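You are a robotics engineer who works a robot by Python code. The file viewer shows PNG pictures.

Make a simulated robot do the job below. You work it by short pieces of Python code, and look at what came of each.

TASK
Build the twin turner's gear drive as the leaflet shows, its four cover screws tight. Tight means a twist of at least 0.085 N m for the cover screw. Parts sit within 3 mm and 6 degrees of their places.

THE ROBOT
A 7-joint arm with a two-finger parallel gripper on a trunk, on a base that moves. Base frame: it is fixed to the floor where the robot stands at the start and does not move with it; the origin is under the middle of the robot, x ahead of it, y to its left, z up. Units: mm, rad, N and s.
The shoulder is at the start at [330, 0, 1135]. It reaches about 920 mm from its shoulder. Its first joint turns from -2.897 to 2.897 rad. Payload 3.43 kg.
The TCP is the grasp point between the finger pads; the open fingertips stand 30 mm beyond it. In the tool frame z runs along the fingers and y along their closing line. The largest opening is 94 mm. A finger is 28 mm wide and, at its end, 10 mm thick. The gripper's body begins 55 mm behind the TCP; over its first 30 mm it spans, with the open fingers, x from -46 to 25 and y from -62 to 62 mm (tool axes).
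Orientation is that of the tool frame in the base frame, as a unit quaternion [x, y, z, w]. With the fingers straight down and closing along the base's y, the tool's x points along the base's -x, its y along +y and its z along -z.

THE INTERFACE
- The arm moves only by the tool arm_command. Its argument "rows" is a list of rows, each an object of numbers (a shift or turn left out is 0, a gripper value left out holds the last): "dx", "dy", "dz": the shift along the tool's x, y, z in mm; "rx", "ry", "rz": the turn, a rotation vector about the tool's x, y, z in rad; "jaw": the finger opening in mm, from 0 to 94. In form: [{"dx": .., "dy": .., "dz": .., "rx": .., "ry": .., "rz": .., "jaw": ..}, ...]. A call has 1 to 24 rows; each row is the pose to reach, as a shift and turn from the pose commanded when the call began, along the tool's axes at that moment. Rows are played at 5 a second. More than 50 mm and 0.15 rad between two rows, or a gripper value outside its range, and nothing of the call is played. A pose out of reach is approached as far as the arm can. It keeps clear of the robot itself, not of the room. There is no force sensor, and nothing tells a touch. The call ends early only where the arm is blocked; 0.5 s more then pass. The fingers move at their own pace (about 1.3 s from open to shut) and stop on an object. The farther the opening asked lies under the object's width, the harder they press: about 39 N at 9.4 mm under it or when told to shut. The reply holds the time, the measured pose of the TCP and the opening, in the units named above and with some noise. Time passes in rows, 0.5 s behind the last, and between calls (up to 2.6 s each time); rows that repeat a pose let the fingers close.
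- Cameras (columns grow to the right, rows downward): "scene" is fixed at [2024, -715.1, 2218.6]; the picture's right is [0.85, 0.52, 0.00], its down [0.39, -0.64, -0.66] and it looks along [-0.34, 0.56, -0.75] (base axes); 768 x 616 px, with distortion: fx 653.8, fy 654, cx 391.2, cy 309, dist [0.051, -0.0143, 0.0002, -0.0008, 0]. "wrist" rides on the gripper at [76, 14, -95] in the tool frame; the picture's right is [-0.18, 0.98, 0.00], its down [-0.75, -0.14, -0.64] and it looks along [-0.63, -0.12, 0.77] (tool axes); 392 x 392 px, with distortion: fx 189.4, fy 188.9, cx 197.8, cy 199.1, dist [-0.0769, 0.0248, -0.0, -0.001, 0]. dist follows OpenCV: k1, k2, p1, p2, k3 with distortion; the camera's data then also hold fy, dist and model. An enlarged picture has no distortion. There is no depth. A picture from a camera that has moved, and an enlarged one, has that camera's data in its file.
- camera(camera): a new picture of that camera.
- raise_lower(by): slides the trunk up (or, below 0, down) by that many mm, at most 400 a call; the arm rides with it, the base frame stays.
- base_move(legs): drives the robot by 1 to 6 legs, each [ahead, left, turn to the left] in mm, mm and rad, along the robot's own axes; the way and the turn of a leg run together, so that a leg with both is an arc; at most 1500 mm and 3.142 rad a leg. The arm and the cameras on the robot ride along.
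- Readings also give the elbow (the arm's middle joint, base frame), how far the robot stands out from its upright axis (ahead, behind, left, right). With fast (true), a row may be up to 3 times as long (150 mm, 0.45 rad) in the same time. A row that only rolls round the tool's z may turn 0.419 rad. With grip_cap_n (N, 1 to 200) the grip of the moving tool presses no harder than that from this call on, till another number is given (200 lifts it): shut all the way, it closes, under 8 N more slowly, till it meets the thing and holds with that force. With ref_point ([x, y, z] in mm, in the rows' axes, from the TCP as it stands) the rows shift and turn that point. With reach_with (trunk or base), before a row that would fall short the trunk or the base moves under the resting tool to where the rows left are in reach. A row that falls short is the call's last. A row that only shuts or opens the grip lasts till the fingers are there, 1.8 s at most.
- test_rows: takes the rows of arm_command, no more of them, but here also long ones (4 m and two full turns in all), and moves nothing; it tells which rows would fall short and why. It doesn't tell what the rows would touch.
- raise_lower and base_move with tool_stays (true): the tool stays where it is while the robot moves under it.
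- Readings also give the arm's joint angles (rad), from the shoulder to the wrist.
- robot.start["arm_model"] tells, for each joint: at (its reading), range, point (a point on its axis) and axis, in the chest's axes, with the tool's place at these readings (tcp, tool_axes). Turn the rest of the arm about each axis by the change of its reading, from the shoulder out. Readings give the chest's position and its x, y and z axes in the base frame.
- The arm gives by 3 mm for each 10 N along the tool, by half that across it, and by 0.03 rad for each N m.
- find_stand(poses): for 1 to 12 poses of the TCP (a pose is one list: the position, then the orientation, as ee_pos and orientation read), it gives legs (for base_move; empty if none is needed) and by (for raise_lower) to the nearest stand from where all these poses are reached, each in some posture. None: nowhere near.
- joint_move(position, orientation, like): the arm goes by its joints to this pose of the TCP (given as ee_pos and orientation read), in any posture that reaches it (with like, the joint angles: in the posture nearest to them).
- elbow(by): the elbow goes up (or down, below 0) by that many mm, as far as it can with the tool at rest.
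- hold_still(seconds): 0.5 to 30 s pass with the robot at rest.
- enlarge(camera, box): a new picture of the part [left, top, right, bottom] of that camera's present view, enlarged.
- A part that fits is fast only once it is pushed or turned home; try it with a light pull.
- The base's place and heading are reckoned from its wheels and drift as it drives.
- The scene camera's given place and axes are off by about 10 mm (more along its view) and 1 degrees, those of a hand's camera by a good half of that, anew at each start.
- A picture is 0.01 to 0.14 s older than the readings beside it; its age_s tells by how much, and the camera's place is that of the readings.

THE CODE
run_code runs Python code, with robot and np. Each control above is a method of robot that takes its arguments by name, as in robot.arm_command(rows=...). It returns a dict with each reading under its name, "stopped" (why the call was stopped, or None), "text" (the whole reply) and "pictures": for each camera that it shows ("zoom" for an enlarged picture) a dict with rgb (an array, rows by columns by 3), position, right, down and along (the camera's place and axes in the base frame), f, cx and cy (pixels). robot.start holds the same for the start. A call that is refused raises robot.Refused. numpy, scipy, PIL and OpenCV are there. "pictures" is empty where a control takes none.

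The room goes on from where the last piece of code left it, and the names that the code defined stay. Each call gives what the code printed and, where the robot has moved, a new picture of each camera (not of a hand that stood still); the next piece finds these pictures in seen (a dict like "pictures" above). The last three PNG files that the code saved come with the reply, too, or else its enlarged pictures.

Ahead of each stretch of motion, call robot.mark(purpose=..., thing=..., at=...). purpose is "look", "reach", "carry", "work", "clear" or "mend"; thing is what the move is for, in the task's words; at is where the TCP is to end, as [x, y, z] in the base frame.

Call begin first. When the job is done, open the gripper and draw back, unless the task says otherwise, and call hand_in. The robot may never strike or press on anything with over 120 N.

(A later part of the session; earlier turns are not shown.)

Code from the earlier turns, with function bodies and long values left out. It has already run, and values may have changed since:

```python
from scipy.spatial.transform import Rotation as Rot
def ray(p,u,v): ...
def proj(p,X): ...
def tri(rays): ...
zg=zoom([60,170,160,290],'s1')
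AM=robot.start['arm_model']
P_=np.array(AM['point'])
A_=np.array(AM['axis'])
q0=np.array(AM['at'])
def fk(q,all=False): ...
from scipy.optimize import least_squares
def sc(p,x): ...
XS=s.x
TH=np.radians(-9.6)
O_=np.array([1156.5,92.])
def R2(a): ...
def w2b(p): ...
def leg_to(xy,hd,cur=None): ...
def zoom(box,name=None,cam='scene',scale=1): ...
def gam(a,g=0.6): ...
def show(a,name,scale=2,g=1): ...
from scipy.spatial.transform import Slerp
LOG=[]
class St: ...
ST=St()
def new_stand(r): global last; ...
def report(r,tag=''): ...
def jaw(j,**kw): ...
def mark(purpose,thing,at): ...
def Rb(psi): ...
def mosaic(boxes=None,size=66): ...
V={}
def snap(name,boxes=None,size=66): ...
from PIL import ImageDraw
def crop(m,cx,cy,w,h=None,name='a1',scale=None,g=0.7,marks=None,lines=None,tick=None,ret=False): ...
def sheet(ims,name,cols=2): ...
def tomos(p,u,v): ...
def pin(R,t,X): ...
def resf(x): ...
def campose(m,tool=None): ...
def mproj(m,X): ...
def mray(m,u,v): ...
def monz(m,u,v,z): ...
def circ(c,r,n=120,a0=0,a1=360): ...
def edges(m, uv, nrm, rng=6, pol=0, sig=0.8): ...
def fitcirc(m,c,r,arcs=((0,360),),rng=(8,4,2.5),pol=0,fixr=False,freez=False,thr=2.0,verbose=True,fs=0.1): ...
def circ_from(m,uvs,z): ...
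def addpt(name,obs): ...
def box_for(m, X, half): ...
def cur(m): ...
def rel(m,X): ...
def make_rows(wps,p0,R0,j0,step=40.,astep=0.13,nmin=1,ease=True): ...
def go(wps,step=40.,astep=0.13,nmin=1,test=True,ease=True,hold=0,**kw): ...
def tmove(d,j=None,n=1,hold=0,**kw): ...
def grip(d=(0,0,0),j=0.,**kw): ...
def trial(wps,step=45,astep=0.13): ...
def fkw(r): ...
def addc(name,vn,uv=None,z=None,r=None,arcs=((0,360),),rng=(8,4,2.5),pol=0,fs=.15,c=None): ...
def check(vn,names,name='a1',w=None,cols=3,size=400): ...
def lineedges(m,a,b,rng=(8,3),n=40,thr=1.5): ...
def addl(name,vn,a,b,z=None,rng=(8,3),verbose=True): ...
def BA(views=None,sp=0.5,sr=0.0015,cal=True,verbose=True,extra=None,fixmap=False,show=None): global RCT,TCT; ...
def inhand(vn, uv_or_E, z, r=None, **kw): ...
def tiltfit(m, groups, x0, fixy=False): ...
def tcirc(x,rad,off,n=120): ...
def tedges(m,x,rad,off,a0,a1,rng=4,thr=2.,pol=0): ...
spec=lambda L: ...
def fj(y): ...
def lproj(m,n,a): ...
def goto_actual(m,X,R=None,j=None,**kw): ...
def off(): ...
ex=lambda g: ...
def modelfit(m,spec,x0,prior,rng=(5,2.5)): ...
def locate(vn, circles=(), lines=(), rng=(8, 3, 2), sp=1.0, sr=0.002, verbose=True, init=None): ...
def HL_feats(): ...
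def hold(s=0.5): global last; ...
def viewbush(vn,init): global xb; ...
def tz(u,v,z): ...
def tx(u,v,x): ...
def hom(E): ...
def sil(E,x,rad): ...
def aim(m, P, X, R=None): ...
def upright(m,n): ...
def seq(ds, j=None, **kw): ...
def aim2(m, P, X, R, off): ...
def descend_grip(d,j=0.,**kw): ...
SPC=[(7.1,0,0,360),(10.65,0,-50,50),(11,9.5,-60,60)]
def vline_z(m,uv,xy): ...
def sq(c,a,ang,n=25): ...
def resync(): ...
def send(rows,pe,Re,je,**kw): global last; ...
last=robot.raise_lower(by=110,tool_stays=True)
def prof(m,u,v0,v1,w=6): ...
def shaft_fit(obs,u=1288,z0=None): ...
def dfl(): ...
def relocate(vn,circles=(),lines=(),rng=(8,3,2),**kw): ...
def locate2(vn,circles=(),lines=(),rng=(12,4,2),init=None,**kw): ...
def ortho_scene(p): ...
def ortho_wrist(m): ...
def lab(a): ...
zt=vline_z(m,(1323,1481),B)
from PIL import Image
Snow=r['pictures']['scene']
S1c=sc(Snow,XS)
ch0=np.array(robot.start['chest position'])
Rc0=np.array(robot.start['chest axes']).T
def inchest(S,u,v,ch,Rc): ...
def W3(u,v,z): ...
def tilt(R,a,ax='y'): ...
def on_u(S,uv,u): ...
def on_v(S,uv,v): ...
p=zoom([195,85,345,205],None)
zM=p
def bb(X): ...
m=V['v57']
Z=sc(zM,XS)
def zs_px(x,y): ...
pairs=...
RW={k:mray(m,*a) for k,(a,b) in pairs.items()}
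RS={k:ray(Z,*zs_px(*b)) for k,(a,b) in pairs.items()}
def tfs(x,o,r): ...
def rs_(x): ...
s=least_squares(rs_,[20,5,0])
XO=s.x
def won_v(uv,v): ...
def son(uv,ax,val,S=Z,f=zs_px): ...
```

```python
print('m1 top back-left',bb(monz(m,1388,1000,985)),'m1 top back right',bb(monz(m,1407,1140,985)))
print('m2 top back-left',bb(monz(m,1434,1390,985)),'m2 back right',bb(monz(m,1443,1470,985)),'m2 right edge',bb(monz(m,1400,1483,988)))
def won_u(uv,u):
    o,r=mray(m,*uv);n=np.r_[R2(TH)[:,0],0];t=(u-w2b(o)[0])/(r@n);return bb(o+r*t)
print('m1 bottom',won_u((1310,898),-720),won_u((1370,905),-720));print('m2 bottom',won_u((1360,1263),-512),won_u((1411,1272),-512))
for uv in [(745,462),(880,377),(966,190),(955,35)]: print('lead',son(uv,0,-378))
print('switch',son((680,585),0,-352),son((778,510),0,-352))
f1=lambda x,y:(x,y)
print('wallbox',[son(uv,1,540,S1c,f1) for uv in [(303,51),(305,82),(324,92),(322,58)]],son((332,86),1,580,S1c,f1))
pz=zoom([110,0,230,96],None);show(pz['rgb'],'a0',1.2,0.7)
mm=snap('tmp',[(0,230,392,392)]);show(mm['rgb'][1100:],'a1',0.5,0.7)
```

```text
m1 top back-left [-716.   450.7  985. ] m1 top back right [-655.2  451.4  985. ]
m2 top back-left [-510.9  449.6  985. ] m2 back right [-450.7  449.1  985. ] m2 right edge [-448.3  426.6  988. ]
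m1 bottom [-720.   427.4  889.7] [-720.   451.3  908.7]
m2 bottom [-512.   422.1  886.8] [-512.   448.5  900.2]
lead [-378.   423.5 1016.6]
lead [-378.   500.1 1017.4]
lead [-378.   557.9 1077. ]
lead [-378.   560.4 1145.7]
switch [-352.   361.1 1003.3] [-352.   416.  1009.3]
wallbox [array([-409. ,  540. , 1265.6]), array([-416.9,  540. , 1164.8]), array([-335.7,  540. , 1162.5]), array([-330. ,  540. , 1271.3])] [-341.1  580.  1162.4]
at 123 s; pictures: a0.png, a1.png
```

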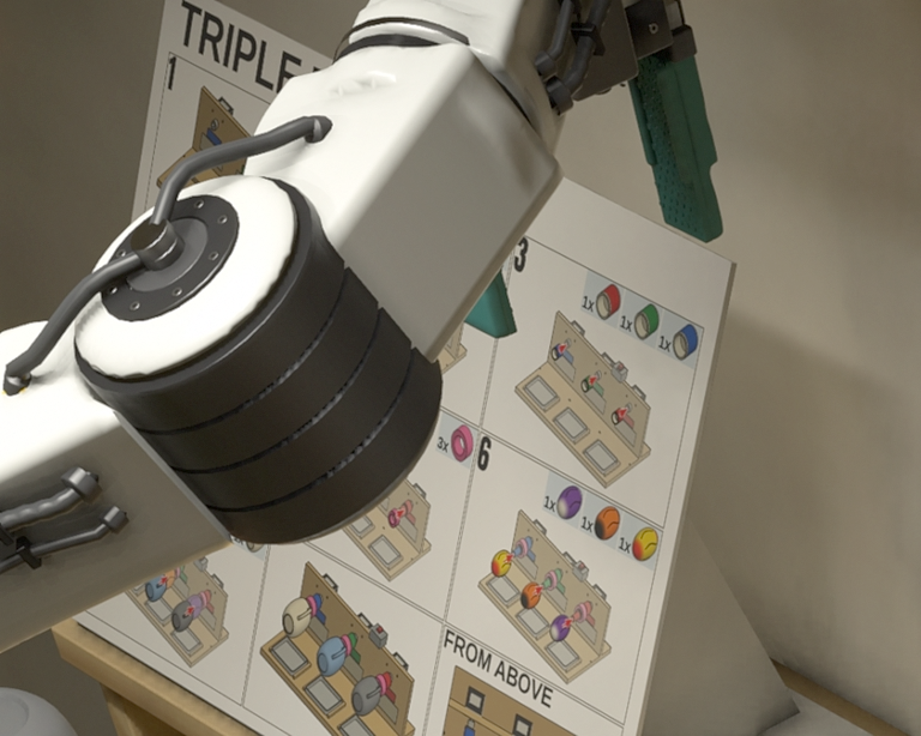

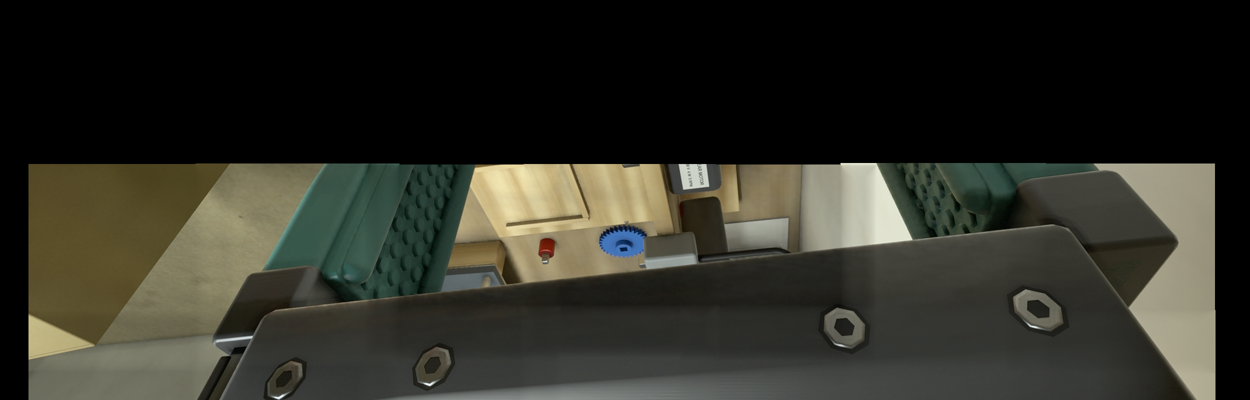

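```python
def boxe(lo,hi,n=40):
    lo=np.array(lo,float);hi=np.array(hi,float);P=[]
    for ax in range(3):
        o=[i for i in range(3) if i!=ax]
        for a in (lo,hi):
            for b in (lo,hi):
                Q=np.zeros((n,3));Q[:,ax]=np.linspace(lo[ax],hi[ax],n);Q[:,o[0]]=a[o[0]];Q[:,o[1]]=b[o[1]];P.append(Q)
    return np.vstack(P)
def ring(r,z,c=(0,0),n=80):
    a=np.linspace(0,2*np.pi,n);return np.c_[c[0]+r*np.cos(a),c[1]+r*np.sin(a),np.full(n,z)]
def over(Zp,pose,shapes,name,scale=1.5,d=(0,0),g=0.6,box=None):
    im=Image.fromarray(gam(Zp['rgb'],g));im=im.resize((int(im.width*scale),int(im.height*scale)),Image.BICUBIC);D=ImageDraw.Draw(im)
    for i,S in enumerate(shapes):
        q=(proj(Zp,pose[0]+S@pose[1].T)+d+0.5)*scale
        for a in q: D.ellipse([a[0]-.8,a[1]-.8,a[0]+.8,a[1]+.8],fill=[(255,0,0),(0,255,0),(0,200,255),(255,0,255),(255,255,0),(255,128,0)][i%6])
    if box: im=im.crop(box)
    im.save(name+'.png')
ZG=sc(zg,XS);P0=fkw(robot.start);print(P0)
fing=np.vstack([boxe((-14,47,-55),(14,57,30),20),boxe((-14,-57,-55),(14,-47,30),20)])
over(ZG,P0,[fing,boxe((-46,-62,-85),(25,62,-55)),np.vstack([ring(45,-135),ring(50,-205)]),boxe((60,-8,-115),(104,32,-75))],'a0',2,box=(100,100,1100,1200))
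show(zg['rgb'][50:600,50:550],'a1',2,0.55)
```

```text
(array([ 731.41,  -77.38, 1028.56]), array([[-1., -0., -0.],
       [-0.,  1.,  0.],
       [ 0.,  0., -1.]]))
at 123 s; pictures: a0.png, a1.png
```

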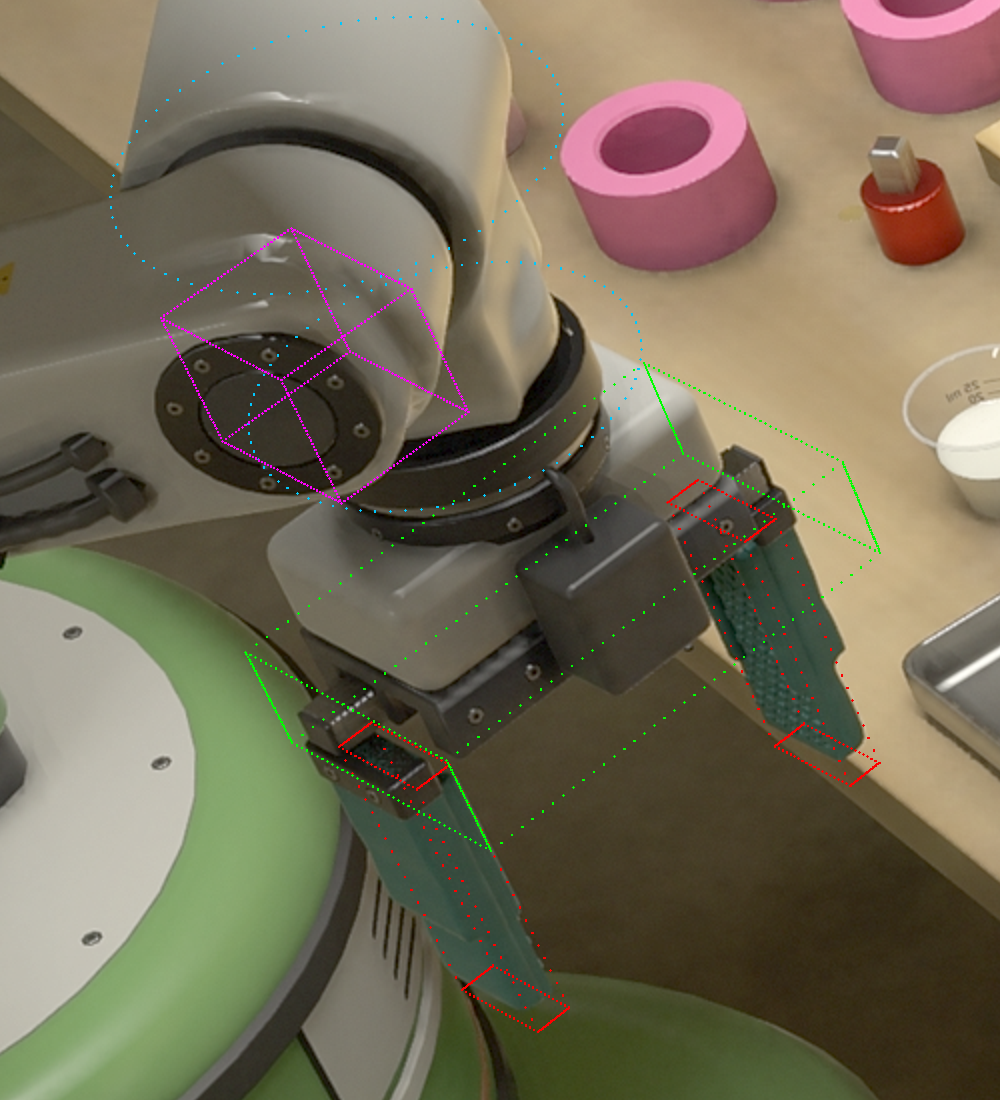

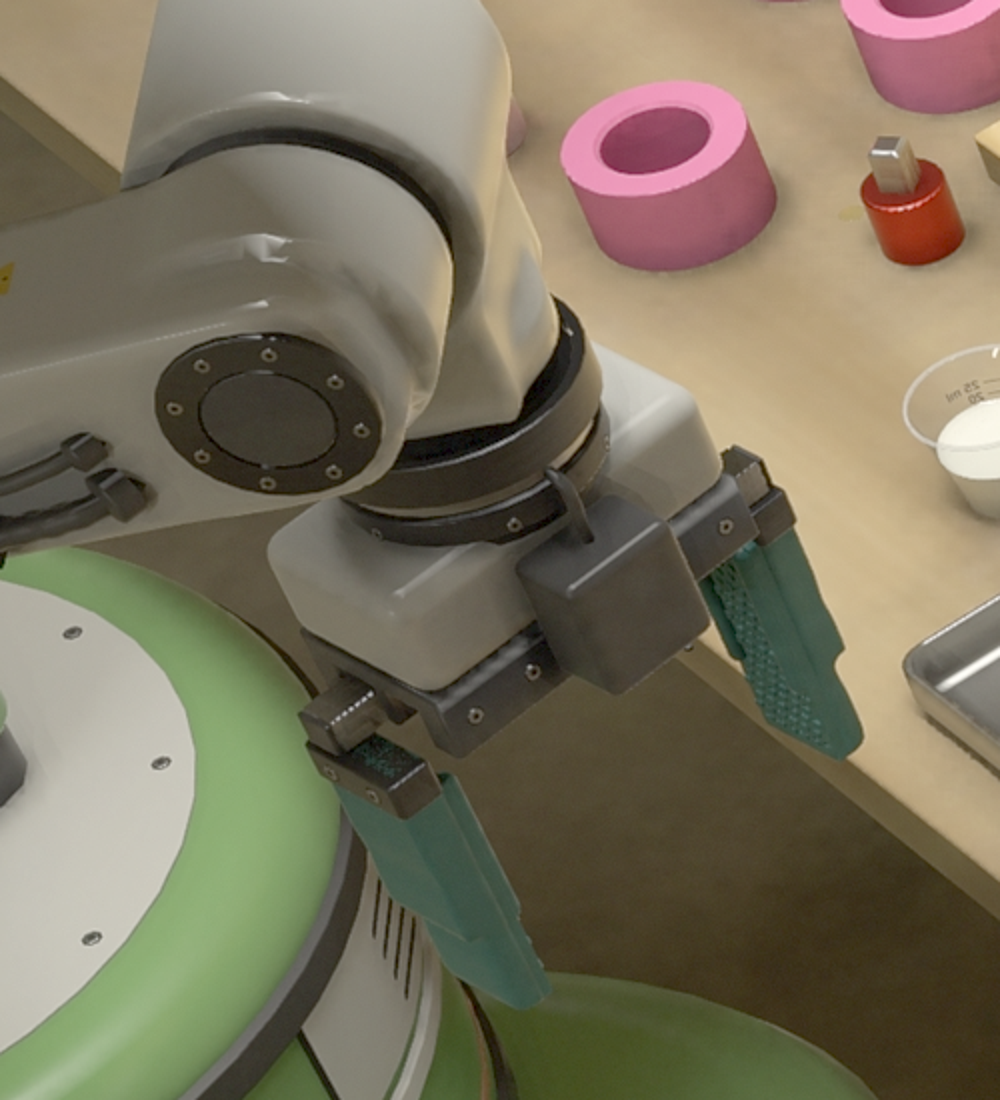

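```python
def armframes(q,ch,Rc):
    R=np.eye(3);t=np.zeros(3);pts=[];axs=[]
    for i in range(7):
        pts.append(R@P_[i]+t);axs.append(R@A_[i]/np.linalg.norm(A_[i]))
        Ri=Rot.from_rotvec(A_[i]/np.linalg.norm(A_[i])*(q[i]-q0[i])).as_matrix()
        t=R@(P_[i]-Ri@P_[i])+t;R=R@Ri
    return ch+np.array(pts)@Rc.T,np.array(axs)@Rc.T
pts0,axs0=armframes(robot.start['joint angles'],ch0,Rc0)
def ring3(c,a,r,n=80):
    e1=np.cross(a,[0.1,0.2,1.]);e1/=np.linalg.norm(e1);e2=np.cross(a,e1);t=np.linspace(0,2*np.pi,n)[:,None];return c+r*(np.cos(t)*e1+np.sin(t)*e2)
tt=lambda X:(X-P0[0])@P0[1]
W6=pts0[5];a6=axs0[5]
over(ZG,P0,[fing,boxe((-25,-48,-108),(25,48,-75)),np.vstack([ring(38,-135),ring(38,-122)]),boxe((-46,-20,-105),(-25,20,-68)),tt(np.vstack([ring3(W6-a6*52,a6,25),ring3(W6-a6*45,a6,42),ring3(W6+a6*45,a6,42)])),boxe((-25,-48,-75),(25,48,-58))],'a0',2,d=(-5,-7),box=(100,0,1100,1200))
show(Snow['rgb'][240:430,540:700],'a1',5,0.7)
show(zt['rgb'],'a2',1,0.7) if isinstance(zt,dict) else print(type(zt))
```

```text
<class 'numpy.float64'>
at 123 s; pictures: a0.png, a1.png
```

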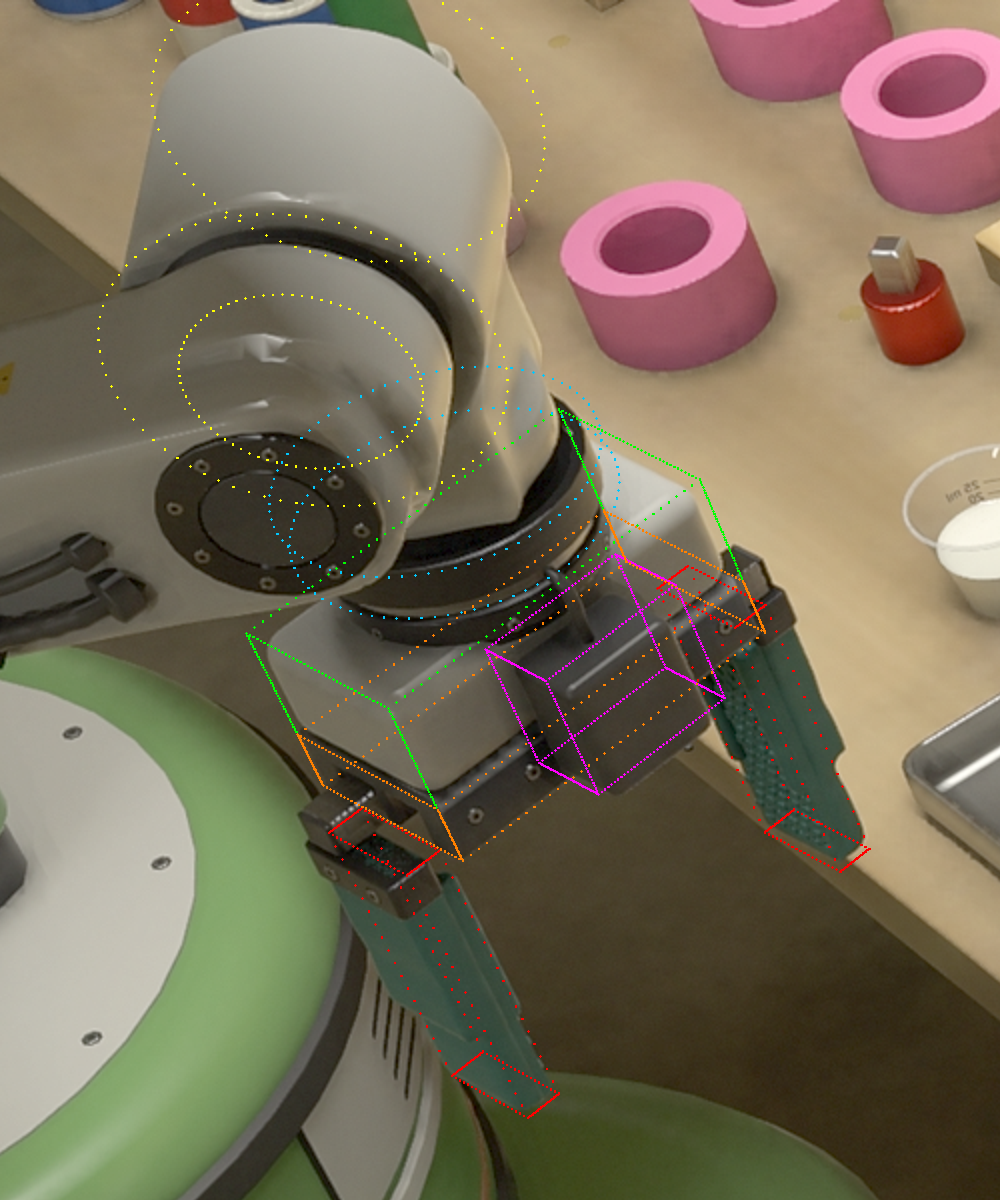

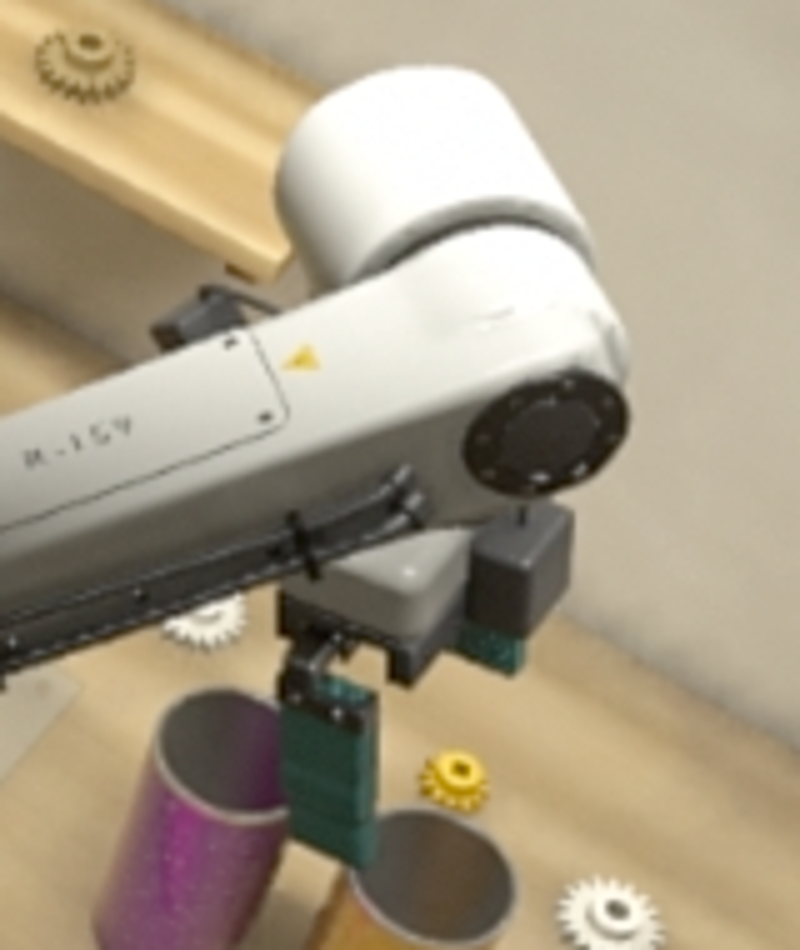

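```python
def boxs(lo,hi,st=8):
    g=[np.linspace(lo[i],hi[i],max(2,int(np.ceil((hi[i]-lo[i])/st))+1)) for i in range(3)];G=np.stack(np.meshgrid(*g,indexing='ij'),-1).reshape(-1,3)
    return G[((G==np.array(lo))|(G==np.array(hi))).any(1)]
def handpts(j):
    return dict(fing=np.vstack([boxs((-14,j/2,-55),(14,j/2+14,10)),boxs((-14,-j/2-14,-55),(14,-j/2,10)),boxs((-14,j/2,10),(14,j/2+10,30)),boxs((-14,-j/2-10,10),(14,-j/2,30))]),
      body=np.vstack([boxs((-25,-48,-108),(25,48,-58)),boxs((-46,-20,-105),(-25,20,-66)),boxs((-17,-j/2-15,-72),(17,j/2+15,-50))]),
      flange=np.vstack([ring(38,z,n=30) for z in np.arange(-110,-205,-12)]),cam=np.vstack([boxs((62,-12,-125),(110,34,-72)),boxs((25,-5,-130),(90,25,-100))]))
def armpts(q,ch,Rc,j):
    pts,axs=armframes(q,ch,Rc);p,R=fk(np.array(q));p=ch+Rc@p;R=Rc@R
    D={k:p+v@R.T for k,v in handpts(j).items()}
    W,a6,a5=pts[5],axs[5],axs[4];e=np.cross(a5,a6)
    D['wrist']=np.vstack([ring3(W+a6*s,a6,39,30) for s in np.arange(-90,38,9)])
    F=[]
    for s in np.arange(0,300,12):
        lo,hi=(-98,-35) if s<50 else (np.interp(s,[50,230],[-98,-55]),np.interp(s,[50,120],[-35,48]))
        B=boxs((0,lo,-42),(0.1,hi,42),12);F.append(W-a5*s+B[:,1:2]*a6+B[:,2:3]*e)
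    D['fore']=np.vstack(F)
    a=np.linspace(0,1,15)[:,None];ax=pts[3]-pts[1];ax/=np.linalg.norm(ax)
    D['upper']=np.vstack([ring3(c,ax,62,20) for c in pts[1]*(1-a)+pts[3]*a]+[ring3(pts[3]+axs[3]*s,axs[3],58,20) for s in (-70,0,70)])
    return D
def tob(X): return np.c_[(X[:,:2]-O_)@R2(TH),X[:,2]]
def bdist(B,lo,hi):
    d=np.maximum(np.array(lo)-B,B-np.array(hi));return np.where((d<0).all(1),d.max(1),np.linalg.norm(np.maximum(d,0),axis=1)).min()
def clear(D,OB,n=5,skip=(('fing','bench'),)):
    out=[]
    for k,X in D.items():
        B=tob(X)
        for o,(lo,hi) in OB.items():
            if (k,o) not in skip: out.append((round(float(bdist(B,lo,hi)),1),k,o))
    return sorted(out)[:n]
QR=np.array(AM['range'])
def ik(p,R,ch,Rc,qs,w=0.5,elbow=None):
    def f(q):
        a,b=fk(q);r=[ch+Rc@a-p,300*Rot.from_matrix(R.T@Rc@b).as_rotvec(),w*(q-qs)]
        return np.concatenate(r)
    s=least_squares(f,np.clip(qs,QR[:,0]+1e-3,QR[:,1]-1e-3),bounds=(QR[:,0],QR[:,1]));return s.x,np.linalg.norm(s.fun[:6])
OBM=dict(wall=((-2000,580,0),(2000,700,3000)),upright=((-792,378,800),(-175,397,1005)),m1=((-719,396,886),(-654,452,992)),m2=((-512,396,886),(-447,451,992)),board=((-796,90,800),(-174,481,818)),
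  switch=((-405,360,1003),(-352,417,1044)),lead=((-383,416,1010),(-373,565,1165)),wbox=((-417,538,1160),(-330,580,1272)),bench=((-1400,-110,700),(1500,590,800.5)))
def lean(R,bu,bv):  # top of tool leans toward -u by bu and toward -v by bv (deg)
    eu=np.r_[R2(TH)[:,0],0];ev=np.r_[R2(TH)[:,1],0]
    return Rot.from_rotvec(eu*np.radians(bv)).as_matrix()@Rot.from_rotvec(-ev*np.radians(bu)).as_matrix()@R
ch=np.array(last['chest position']);Rc=np.array(last['chest axes']).T;qn=np.array(last['joint angles']);print(bb(ch),bb(np.array(last['elbow'])))
for sh in [(0,0),(60,50),(120,50),(180,50)]:
  c2=ch+np.r_[R2(TH)@np.array(sh),0]
  for bu,bv in [(0,0),(0,3),(10,3)]:
    R=lean(Rb(0),bu,bv);p=W3(-490,522,803)-R[:,2]*30
    q=qn
    for dz in (250,120,0): q,e=ik(p+[0,0,dz],R,c2,Rc,q)
    print(sh,bu,bv,round(e,1),bb(armframes(q,c2,Rc)[0][3]),clear(armpts(q,c2,Rc,38),OBM,4))
```

```text
[-866.7  -78.7 1210.4] [-631.1  176.  1345.7]
(0, 0) 0 0 20.6 [-647.2  211.5 1130. ] [(-1.4, 'fing', 'board'), (4.0, 'fore', 'upright'), (5.4, 'body', 'm2'), (8.6, 'fore', 'm2')]
(0, 0) 0 3 13.3 [-654.6  208.7 1104.1] [(2.6, 'fing', 'board'), (4.5, 'fore', 'upright'), (4.6, 'body', 'm2'), (5.7, 'fore', 'm2')]
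(0, 0) 10 3 0.0 [-662.3  219.9 1121.4] [(7.2, 'fing', 'board'), (14.4, 'body', 'wall'), (15.0, 'fore', 'm2'), (15.7, 'body', 'm2')]
(60, 50) 0 0 0.0 [-530.6  204.9 1120.5] [(9.1, 'fore', 'lead'), (9.4, 'fing', 'board'), (10.0, 'body', 'wall'), (10.8, 'wrist', 'lead')]
(60, 50) 0 3 0.0 [-520.1  190.9 1118.2] [(7.7, 'fing', 'board'), (7.8, 'fore', 'switch'), (8.5, 'fore', 'lead'), (11.5, 'wrist', 'lead')]
(60, 50) 10 3 0.0 [-518.8  194.8 1132.7] [(7.2, 'fing', 'board'), (11.4, 'fore', 'upright'), (14.4, 'body', 'wall'), (15.7, 'body', 'm2')]
(120, 50) 0 0 0.0 [-469.   202.9 1120.2] [(0.1, 'fore', 'switch'), (8.8, 'fore', 'lead'), (9.4, 'fing', 'board'), (10.0, 'body', 'wall')]
(120, 50) 0 3 0.0 [-460.1  190.8 1118. ] [(-2.8, 'fore', 'switch'), (7.7, 'fing', 'board'), (8.6, 'fore', 'lead'), (14.7, 'body', 'wall')]
(120, 50) 10 3 0.0 [-464.2  202.3 1134.9] [(7.2, 'fing', 'board'), (11.6, 'fore', 'upright'), (14.4, 'body', 'wall'), (15.7, 'body', 'm2')]
(180, 50) 0 0 0.0 [-415.9  210.8 1120. ] [(-12.9, 'fore', 'switch'), (2.2, 'fore', 'lead'), (6.3, 'wrist', 'wall'), (9.4, 'fing', 'board')]
(180, 50) 0 3 0.0 [-407.5  200.2 1118.1] [(-17.3, 'fore', 'switch'), (0.7, 'fore', 'lead'), (7.7, 'fing', 'board'), (11.6, 'wrist', 'lead')]
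(180, 50) 10 3 0.0 [-416.6  217.1 1136.4] [(4.1, 'wrist', 'wall'), (6.0, 'fore', 'switch'), (7.2, 'fing', 'board'), (11.9, 'fore', 'upright')]
at 123 s; pictures: none, as the robot has not moved
```

```python
def swivel(q):
    pts=armframes(q,np.zeros(3),np.eye(3))[0];S,E,W=pts[1],pts[3],pts[5];n=(W-S)/np.linalg.norm(W-S)
    up=np.array([0,0,1.])-n*n[2];up/=np.linalg.norm(up);rt=np.cross(n,up);e=E-S
    return np.degrees(np.arctan2(e@up,e@rt)),np.linalg.norm(W-S)
for L_ in LOG[::4]+LOG[-3:]:
    r=L_['r'];q=r['joint angles'];print(np.round(np.array(r['ee_pos'])-r['chest position']),np.round(swivel(q)),np.round(q,2),r['trunk travel left (down, up)'])
def iks(p,R,ch,Rc,qs,sw):
    def f(q):
        a,b=fk(q);return np.concatenate([ch+Rc@a-p,300*Rot.from_matrix(R.T@Rc@b).as_rotvec(),[0.3*(swivel(q)[0]-sw)],0.05*(q-qs)])
    s=least_squares(f,np.clip(qs,QR[:,0]+1e-3,QR[:,1]-1e-3),bounds=(QR[:,0],QR[:,1]));return s.x,np.linalg.norm(s.fun[:6])
for sh,tr in [((70,55),100),((110,55),100),((110,55),160),((150,55),160)]:
  c2=ch+np.r_[R2(TH)@np.array(sh),tr]
  for bu,bv in [(5,3),(12,3)]:
   for sw in (0,20):
    R=lean(Rb(0),bu,bv);p=W3(-490,522,803)-R[:,2]*30
    q,e=iks(p,R,c2,Rc,qn,sw)
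    print(sh,tr,bu,sw,round(e,1),round(swivel(q)[1]),bb(armframes(q,c2,Rc)[0][3]),clear({k:v for k,v in armpts(q,c2,Rc,38).items() if k in('fore','wrist','upper')},OBM,3))
```

```text
[ 544.  251. -167.] [  2. 599.] [ 0.41  1.64 -1.57  1.12 -1.51  1.6  -2.12] [-330.0, 280.0]
[ 137.  324. -124.] [  6. 362.] [ 0.11  1.77 -1.47  2.09 -1.35  1.55 -0.77] [-330.0, 280.0]
[-130.  288. -243.] [ -6. 319.] [-0.68  1.42 -1.6   2.23 -1.7   1.65  0.15] [-335.0, 275.0]
[-282.  453. -214.] [-10. 534.] [-1.15  1.43 -1.42  1.44 -1.73  1.7  -0.14] [-335.0, 275.0]
[-326.  330. -242.] [-12. 465.] [-1.25  1.36 -1.46  1.72 -1.76  1.7   0.22] [-335.0, 275.0]
[ 105.  415. -252.] [ -5. 430.] [-0.16  1.44 -1.58  1.85 -1.7   1.6  -0.75] [-335.0, 275.0]
[-197.  303. -224.] [ -7. 367.] [-0.91  1.44 -1.53  2.07 -1.66  1.7   0.26] [-335.0, 275.0]
[ 139.  408. -251.] [ -6. 435.] [-0.08  1.42 -1.57  1.83 -1.71  1.61 -0.84] [-335.0, 275.0]
[-268.  319. -228.] [ -9. 420.] [-1.1   1.41 -1.5   1.89 -1.7   1.7   0.26] [-335.0, 275.0]
[-196.  440. -309.] [ -7. 494.] [-0.91  1.33 -1.6   1.61 -1.81  1.56 -0.18] [-335.0, 275.0]
[ 183.  403. -221.] [ -4. 442.] [ 0.    1.48 -1.54  1.8  -1.65  1.62 -0.95] [-335.0, 275.0]
[-135.  289. -303.] [ -3. 334.] [-0.68  1.38 -1.76  2.18 -1.83  1.53  0.18] [-414.0, 196.0]
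[ 224.  396. -357.] [  3. 478.] [ 0.04  1.4  -1.82  1.67 -1.77  1.35 -1.08] [-414.0, 196.0]
[-324.  329. -314.] [ -4. 475.] [-1.24  1.36 -1.66  1.69 -1.79  1.51  0.23] [-414.0, 196.0]
[602. 257.  80.] [  4. 673.] [ 0.18  1.99 -1.46  0.6  -1.61  1.81 -2.34] [-406.0, 204.0]
[602. 257.  80.] [  4. 673.] [ 0.18  1.99 -1.46  0.6  -1.61  1.81 -2.34] [-406.0, 204.0]
[380. 292.  30.] [ -3. 519.] [ 0.44  1.87 -1.26  1.51 -1.26  1.77 -0.14] [-406.0, 204.0]
[134. 489.  38.] [  1. 562.] [ 1.11  1.92 -1.34  1.32 -1.28  1.87 -1.02] [-405.0, 205.0]
(70, 55) 100 5 0 0.0 665 [-542.8  206.7 1164.5] [(21.5, 'fore', 'm2'), (22.9, 'fore', 'switch'), (25.9, 'wrist', 'wall')]
(70, 55) 100 5 20 0.0 665 [-541.4  224.4 1200.1] [(23.2, 'fore', 'switch'), (25.9, 'fore', 'm2'), (26.1, 'wrist', 'wall')]
(70, 55) 100 12 0 0.0 655 [-543.1  205.4 1162. ] [(17.1, 'fore', 'upright'), (23.0, 'fore', 'm2'), (30.1, 'wrist', 'wall')]
(70, 55) 100 12 20 0.0 655 [-542.7  226.2 1201.4] [(29.8, 'wrist', 'wall'), (29.9, 'fore', 'm2'), (35.9, 'fore', 'upright')]
(110, 55) 100 5 0 0.0 648 [-501.4  204.8 1164. ] [(16.3, 'fore', 'switch'), (23.0, 'fore', 'm2'), (25.7, 'fore', 'upright')]
(110, 55) 100 5 20 0.0 648 [-500.9  226.4 1206. ] [(16.6, 'fore', 'switch'), (27.0, 'fore', 'lead'), (29.2, 'fore', 'm2')]
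(110, 55) 100 12 0 0.0 640 [-504.8  207.  1161.6] [(16.5, 'fore', 'upright'), (22.7, 'wrist', 'wall'), (25.0, 'fore', 'm2')]
(110, 55) 100 12 20 0.0 640 [-505.5  231.  1206.1] [(18.1, 'wrist', 'wall'), (33.3, 'fore', 'm2'), (35.4, 'fore', 'wall')]
(110, 55) 160 5 0 0.0 676 [-537.5  219.7 1192.8] [(22.2, 'fore', 'switch'), (24.4, 'fore', 'm2'), (26.4, 'wrist', 'wall')]
(110, 55) 160 5 20 0.0 676 [-536.2  237.2 1221.5] [(22.6, 'fore', 'switch'), (26.6, 'wrist', 'wall'), (27.4, 'fore', 'm2')]
(110, 55) 160 12 0 0.0 668 [-538.6  218.9 1190.5] [(26.8, 'fore', 'm2'), (26.8, 'fore', 'upright'), (30.7, 'wrist', 'wall')]
(110, 55) 160 12 20 0.0 668 [-538.8  239.8 1222.3] [(26.9, 'wrist', 'wall'), (32.3, 'fore', 'm2'), (36.4, 'wrist', 'm2')]
(150, 55) 160 5 0 0.0 662 [-496.4  218.4 1192.4] [(15.8, 'fore', 'switch'), (26.8, 'fore', 'lead'), (26.8, 'fore', 'm2')]
(150, 55) 160 5 20 0.0 662 [-496.2  240.2 1227. ] [(18.8, 'fore', 'switch'), (26.5, 'fore', 'lead'), (30.1, 'wrist', 'wall')]
(150, 55) 160 12 0 0.0 657 [-501.3  221.1 1190.1] [(19.8, 'wrist', 'wall'), (25.9, 'fore', 'upright'), (29.1, 'fore', 'm2')]
(150, 55) 160 12 20 0.0 656 [-502.6  245.3 1226.7] [(15.3, 'wrist', 'wall'), (29.9, 'fore', 'wall'), (36.2, 'fore', 'm2')]
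at 123 s; pictures: none, as the robot has not moved
```

```python
RS2=lean(Rb(0),9,3)
mark('reach','second black spacer',W3(-490,522,803)-RS2[:,2]*30)
x0=np.array(last['robot x, y, heading']);xy=x0[:2]+R2(TH)@np.array([105,52.])
r=robot.base_move(legs=[leg_to(xy,x0[2])]);print(r['stopped'],r['robot x, y, heading']);new_stand(r)
r=robot.raise_lower(by=125,tool_stays=True);print(r['text']);new_stand(r)
print(bb(ST.p))
m=snap('v58');show(m['rgb'],'a0',0.5,0.7)
```

```text
None [427.5, -136.8, 1.653]
time: 127.2
ee_pos: [533.3, 681.2, 1248.3]
orientation: [0.084, 0.996, -0.001, -0.001]
grip_width: 94.1
joint angles: [1.15, 1.751, -1.452, 1.497, -1.396, 1.702, -0.949]
elbow: [700.4, 399.9, 1403.3]
trunk travel left (down, up): [-531.0, 79.0]
robot x, y, heading: [429.0, -134.2, 1.653]
stands out: [873.0, 450.0, 335.0, 387.0]
chest position: [400.1, 192.1, 1332.2]
chest axes: [[-0.0835, 0.9965, -0.0001], [-0.9965, -0.0835, 0.0], [0.0, 0.0001, 1.0]]
[-712.5  476.5 1247.5]
at 127 s; pictures: scene, wrist, a0.png
```

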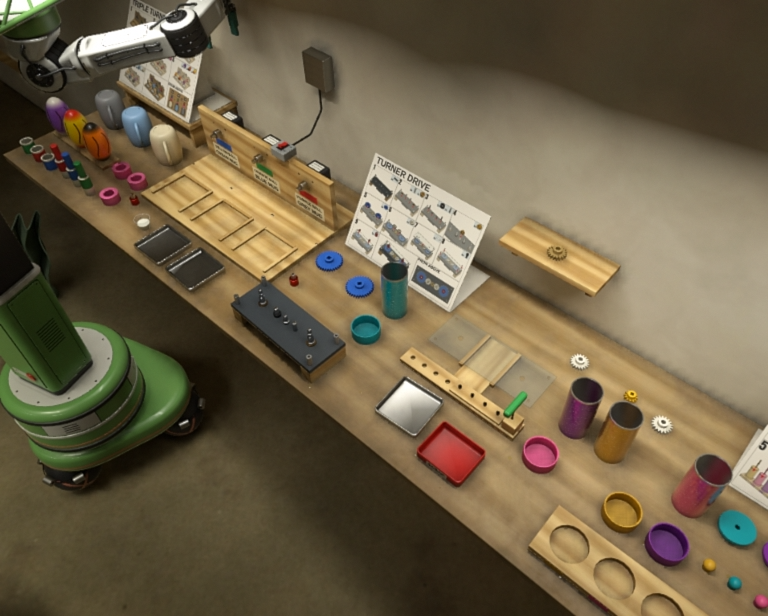

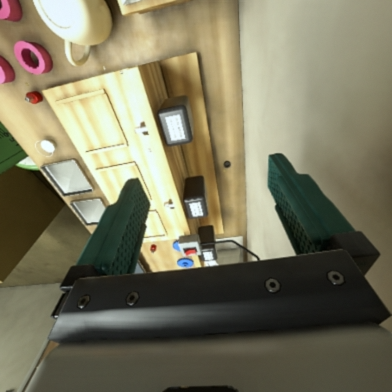

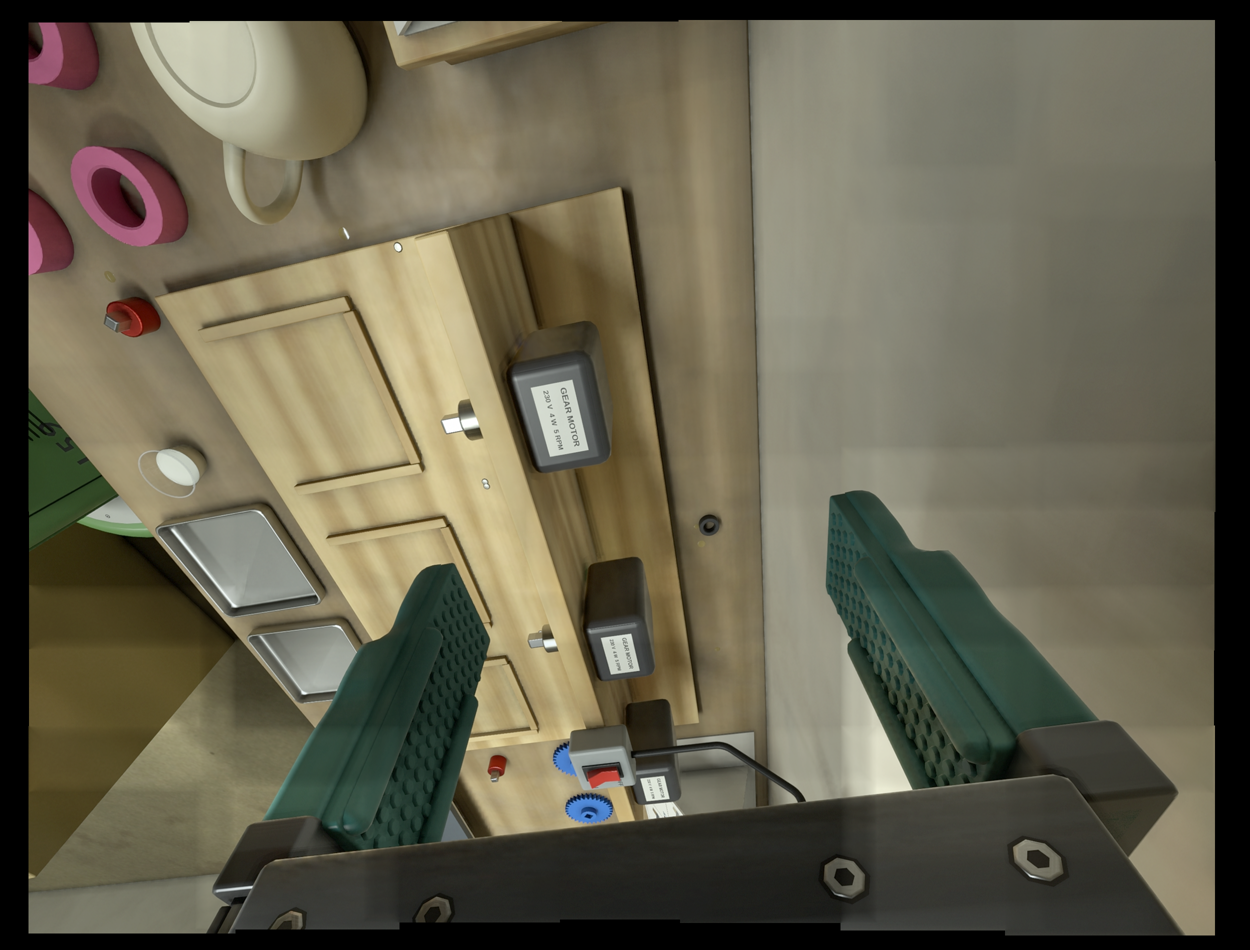

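```python
m=V['v58']
for nm,uv,z in [('spacer',(1420,1052),810),('wall a',(1500,100),800.5),('wall b',(1524,1000),800.5),('wall c',(1534,1480),800.5),('board back a',(1243,376),818),('board back b',(1394,1445),818),('m2 back',(1304,1300),985),('m1 back',(1212,800),985)]:
    print(nm,bb(monz(m,*uv,z)))
sp2=monz(m,1420,1052,810)
RS2=lean(Rb(-0.6),9,3)
tip=W3(w2b(sp2)[0]-25,w2b(sp2)[1]-4,1010);P=tip-RS2[:,2]*30
ch=np.array(last['chest position']);Rc=np.array(last['chest axes']).T;qn=np.array(last['joint angles'])
for f in (0.25,0.5,0.75,1):
    q,e=iks(ST.p+(P-ST.p)*f,Slerp([0,1],Rot.from_matrix(np.array([ST.R,RS2])))(f).as_matrix(),ch,Rc,qn,0);print(f,round(e,1),clear(armpts(q,ch,Rc,94 if f<0.5 else 60),OBM,3))
print(trial((P,RS2)))
```

```text
spacer [-487.2  522.5  810. ]
wall a [-844.9  584.7  800.5]
wall b [-502.6  581.4  800.5]
wall c [-86.8 575.3 800.5]
board back a [-789.8  483.7  818. ]
board back b [-170.5  472.7  818. ]
m2 back [-475.6  449.1  985. ]
m1 back [-691.2  454.9  985. ]
0.25 0.0 [(17.0, 'wrist', 'wall'), (31.9, 'body', 'wall'), (32.2, 'fing', 'wall')]
0.5 0.0 [(16.1, 'wrist', 'wall'), (36.5, 'body', 'wall'), (38.9, 'fing', 'wall')]
0.75 0.0 [(16.5, 'wrist', 'wall'), (27.1, 'body', 'wall'), (28.6, 'fing', 'wall')]
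1 0.0 [(17.7, 'body', 'wall'), (18.2, 'wrist', 'wall'), (18.3, 'fing', 'wall')]
every row is in reach
at 127 s; pictures: scene, wrist
```

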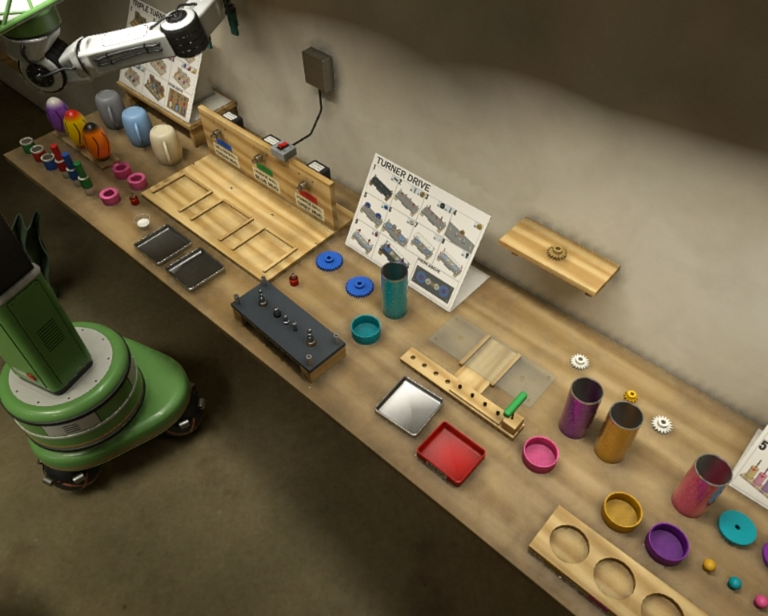

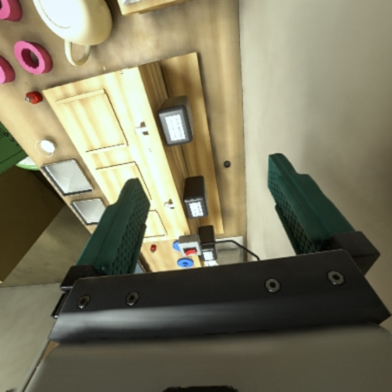

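```python
Pm=(ST.p+P)/2+np.r_[R2(TH)@[0,-14.],0];Rm_=Slerp([0,1],Rot.from_matrix(np.array([ST.R,RS2])))(0.5).as_matrix()
go([(Pm,Rm_,40),(P,RS2,40)],step=35)
m=snap('v59');show(m['rgb'],'a0',0.5,0.7)
pz=zoom([200,10,340,170],None);show(pz['rgb'],'a1',1.4,0.7)
print(clear(armpts(last['joint angles'],np.array(last['chest position']),np.array(last['chest axes']).T,40),OBM),swivel(last['joint angles']))
```

```text
t=130.2 stopped=None fk=[ 737.74  686.69 1041.07] ee=[737.8, 687.7, 1041.8] fk-cmd=[ 4.7  -1.22  1.48] rot(mrad,tool)=[ 1.21  0.55 -5.09] grip=39.8 q=[1.29, 1.511, -1.714, 1.208, -1.742, 1.395, -1.36] trunk=[-531.0, 79.0]
[(18.1, 'body', 'wall'), (18.1, 'wrist', 'wall'), (28.8, 'fing', 'wall'), (30.2, 'fore', 'wbox'), (31.1, 'flange', 'wall')] (np.float64(6.201642135848839), np.float64(583.4028100514092))
at 130 s; pictures: scene, wrist, a0.png, a1.png
```

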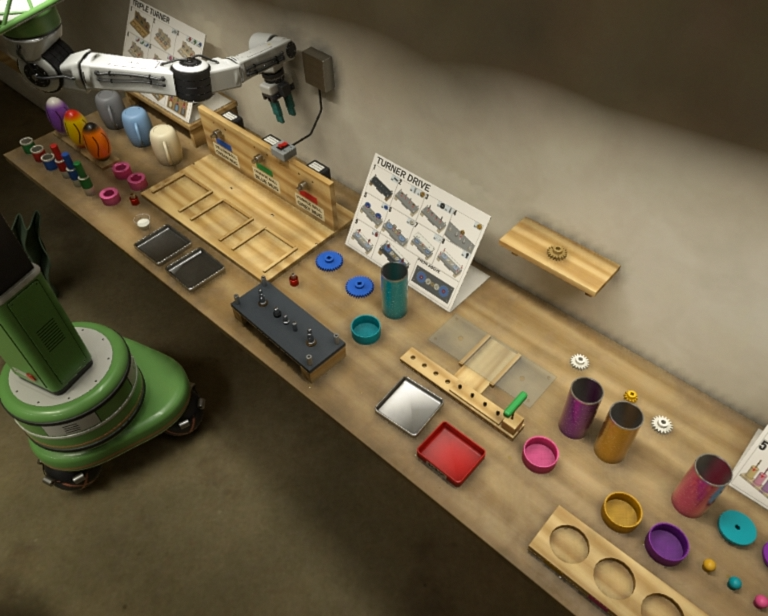

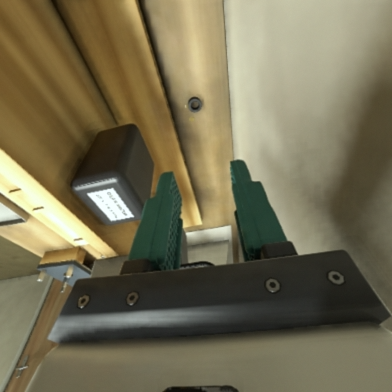

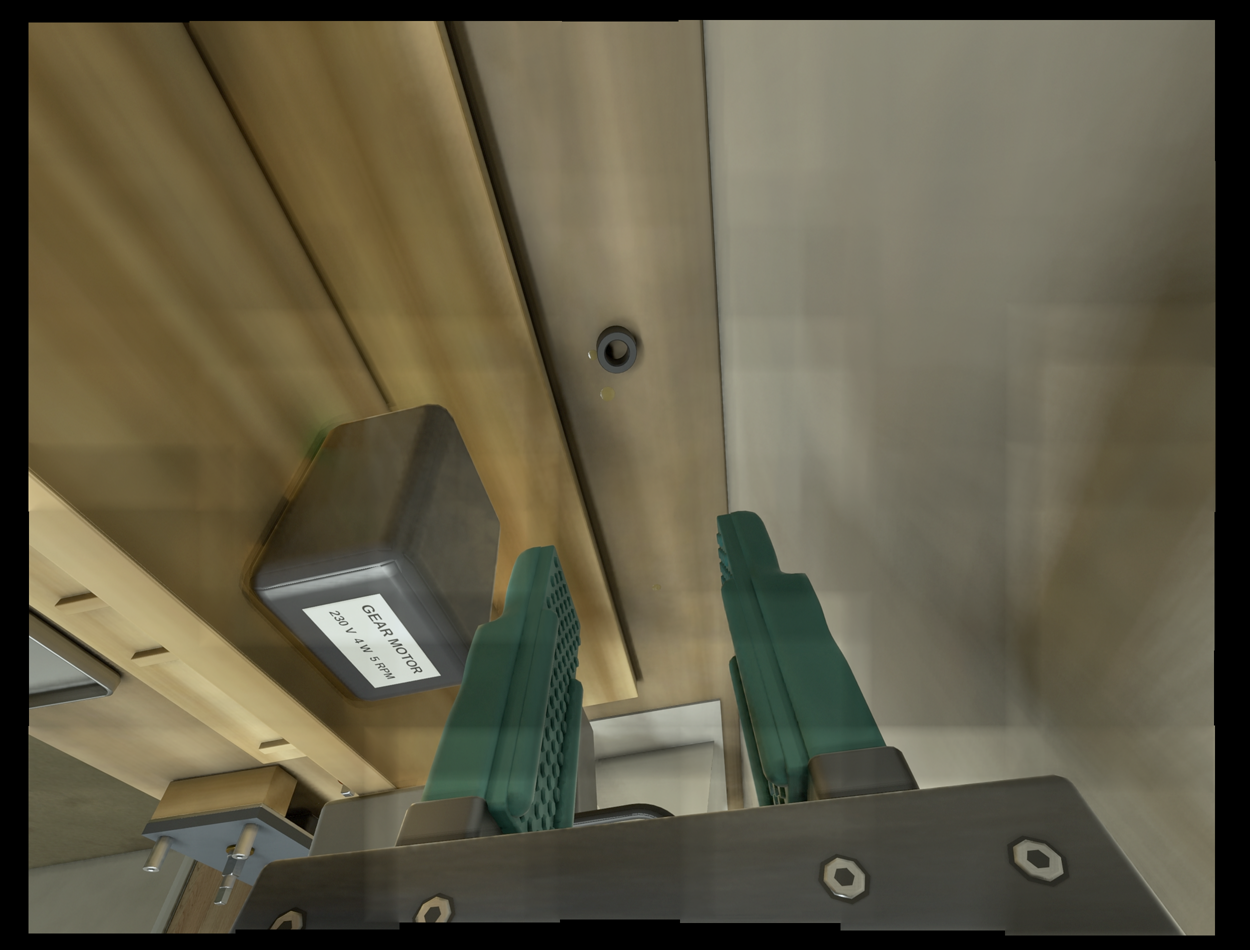

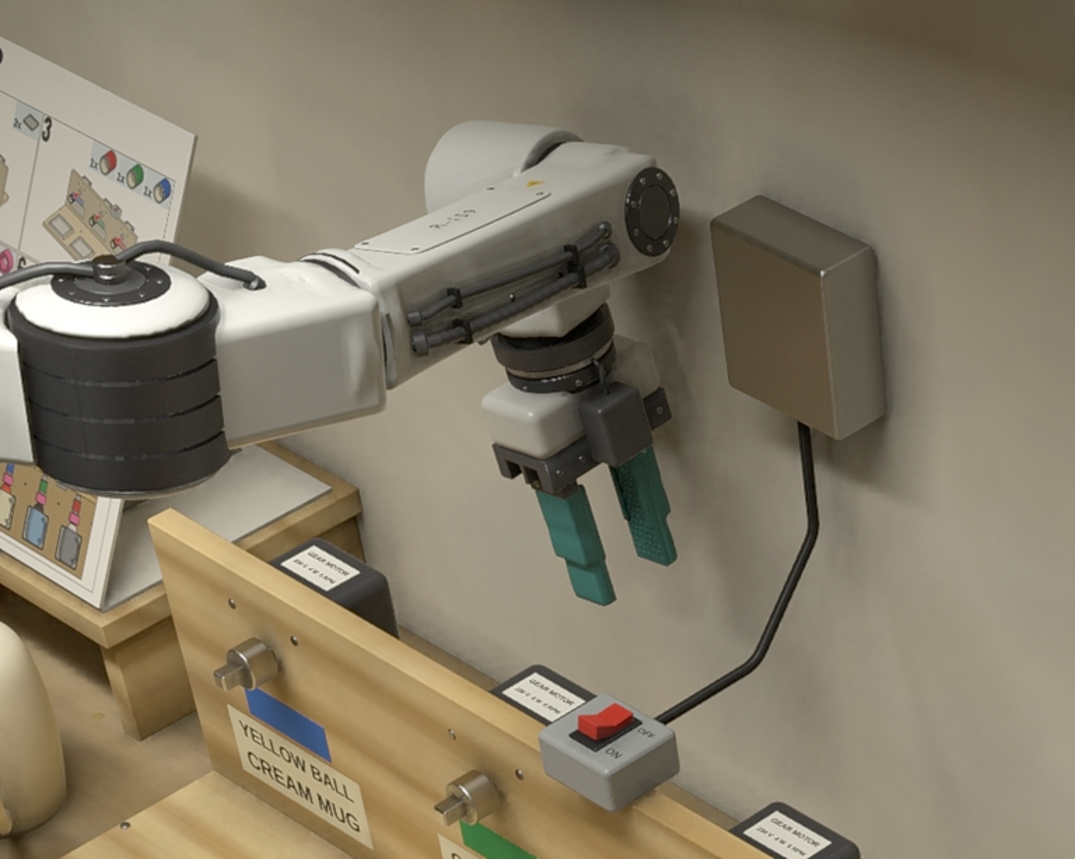

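```python
print(SPC)
m=V['v59']
for nm,uv,z in [('spacer',(1234,702),810.3),('wall a',(1408,60),800.5),('wall b',(1438,700),800.5),('wall c',(1452,1000),800.5),('board back a',(888,60),818),('board back b',(1272,1390),818)]:
    print(nm,bb(monz(m,*uv,z)))
for a,b,c in [((605,1218),(1289+66,1421),(1203,1271)),]: pass
for uv in [(606,1216),(756,1188),(882,1350),(752,1374)]: print('label',bb(monz(m,*uv,990.5)))
crop(m,1234,700,160,160,'a0',g=0.6)
```

```text
[(7.1, 0, 0, 360), (10.65, 0, -50, 50), (11, 9.5, -60, 60)]
spacer [-487.2  521.6  810.3]
wall a [-595.4  580.7  800.5]
wall b [-470.8  578.5  800.5]
wall c [-366.6  576.7  800.5]
board back a [-614.9  482.6  818. ]
board back b [-173.8  474.3  818. ]
label [-503.5  409.2  990.5]
label [-502.8  434.3  990.5]
label [-458.6  434.5  990.5]
label [-458.9  408.6  990.5]
at 130 s; pictures: a0.png
```

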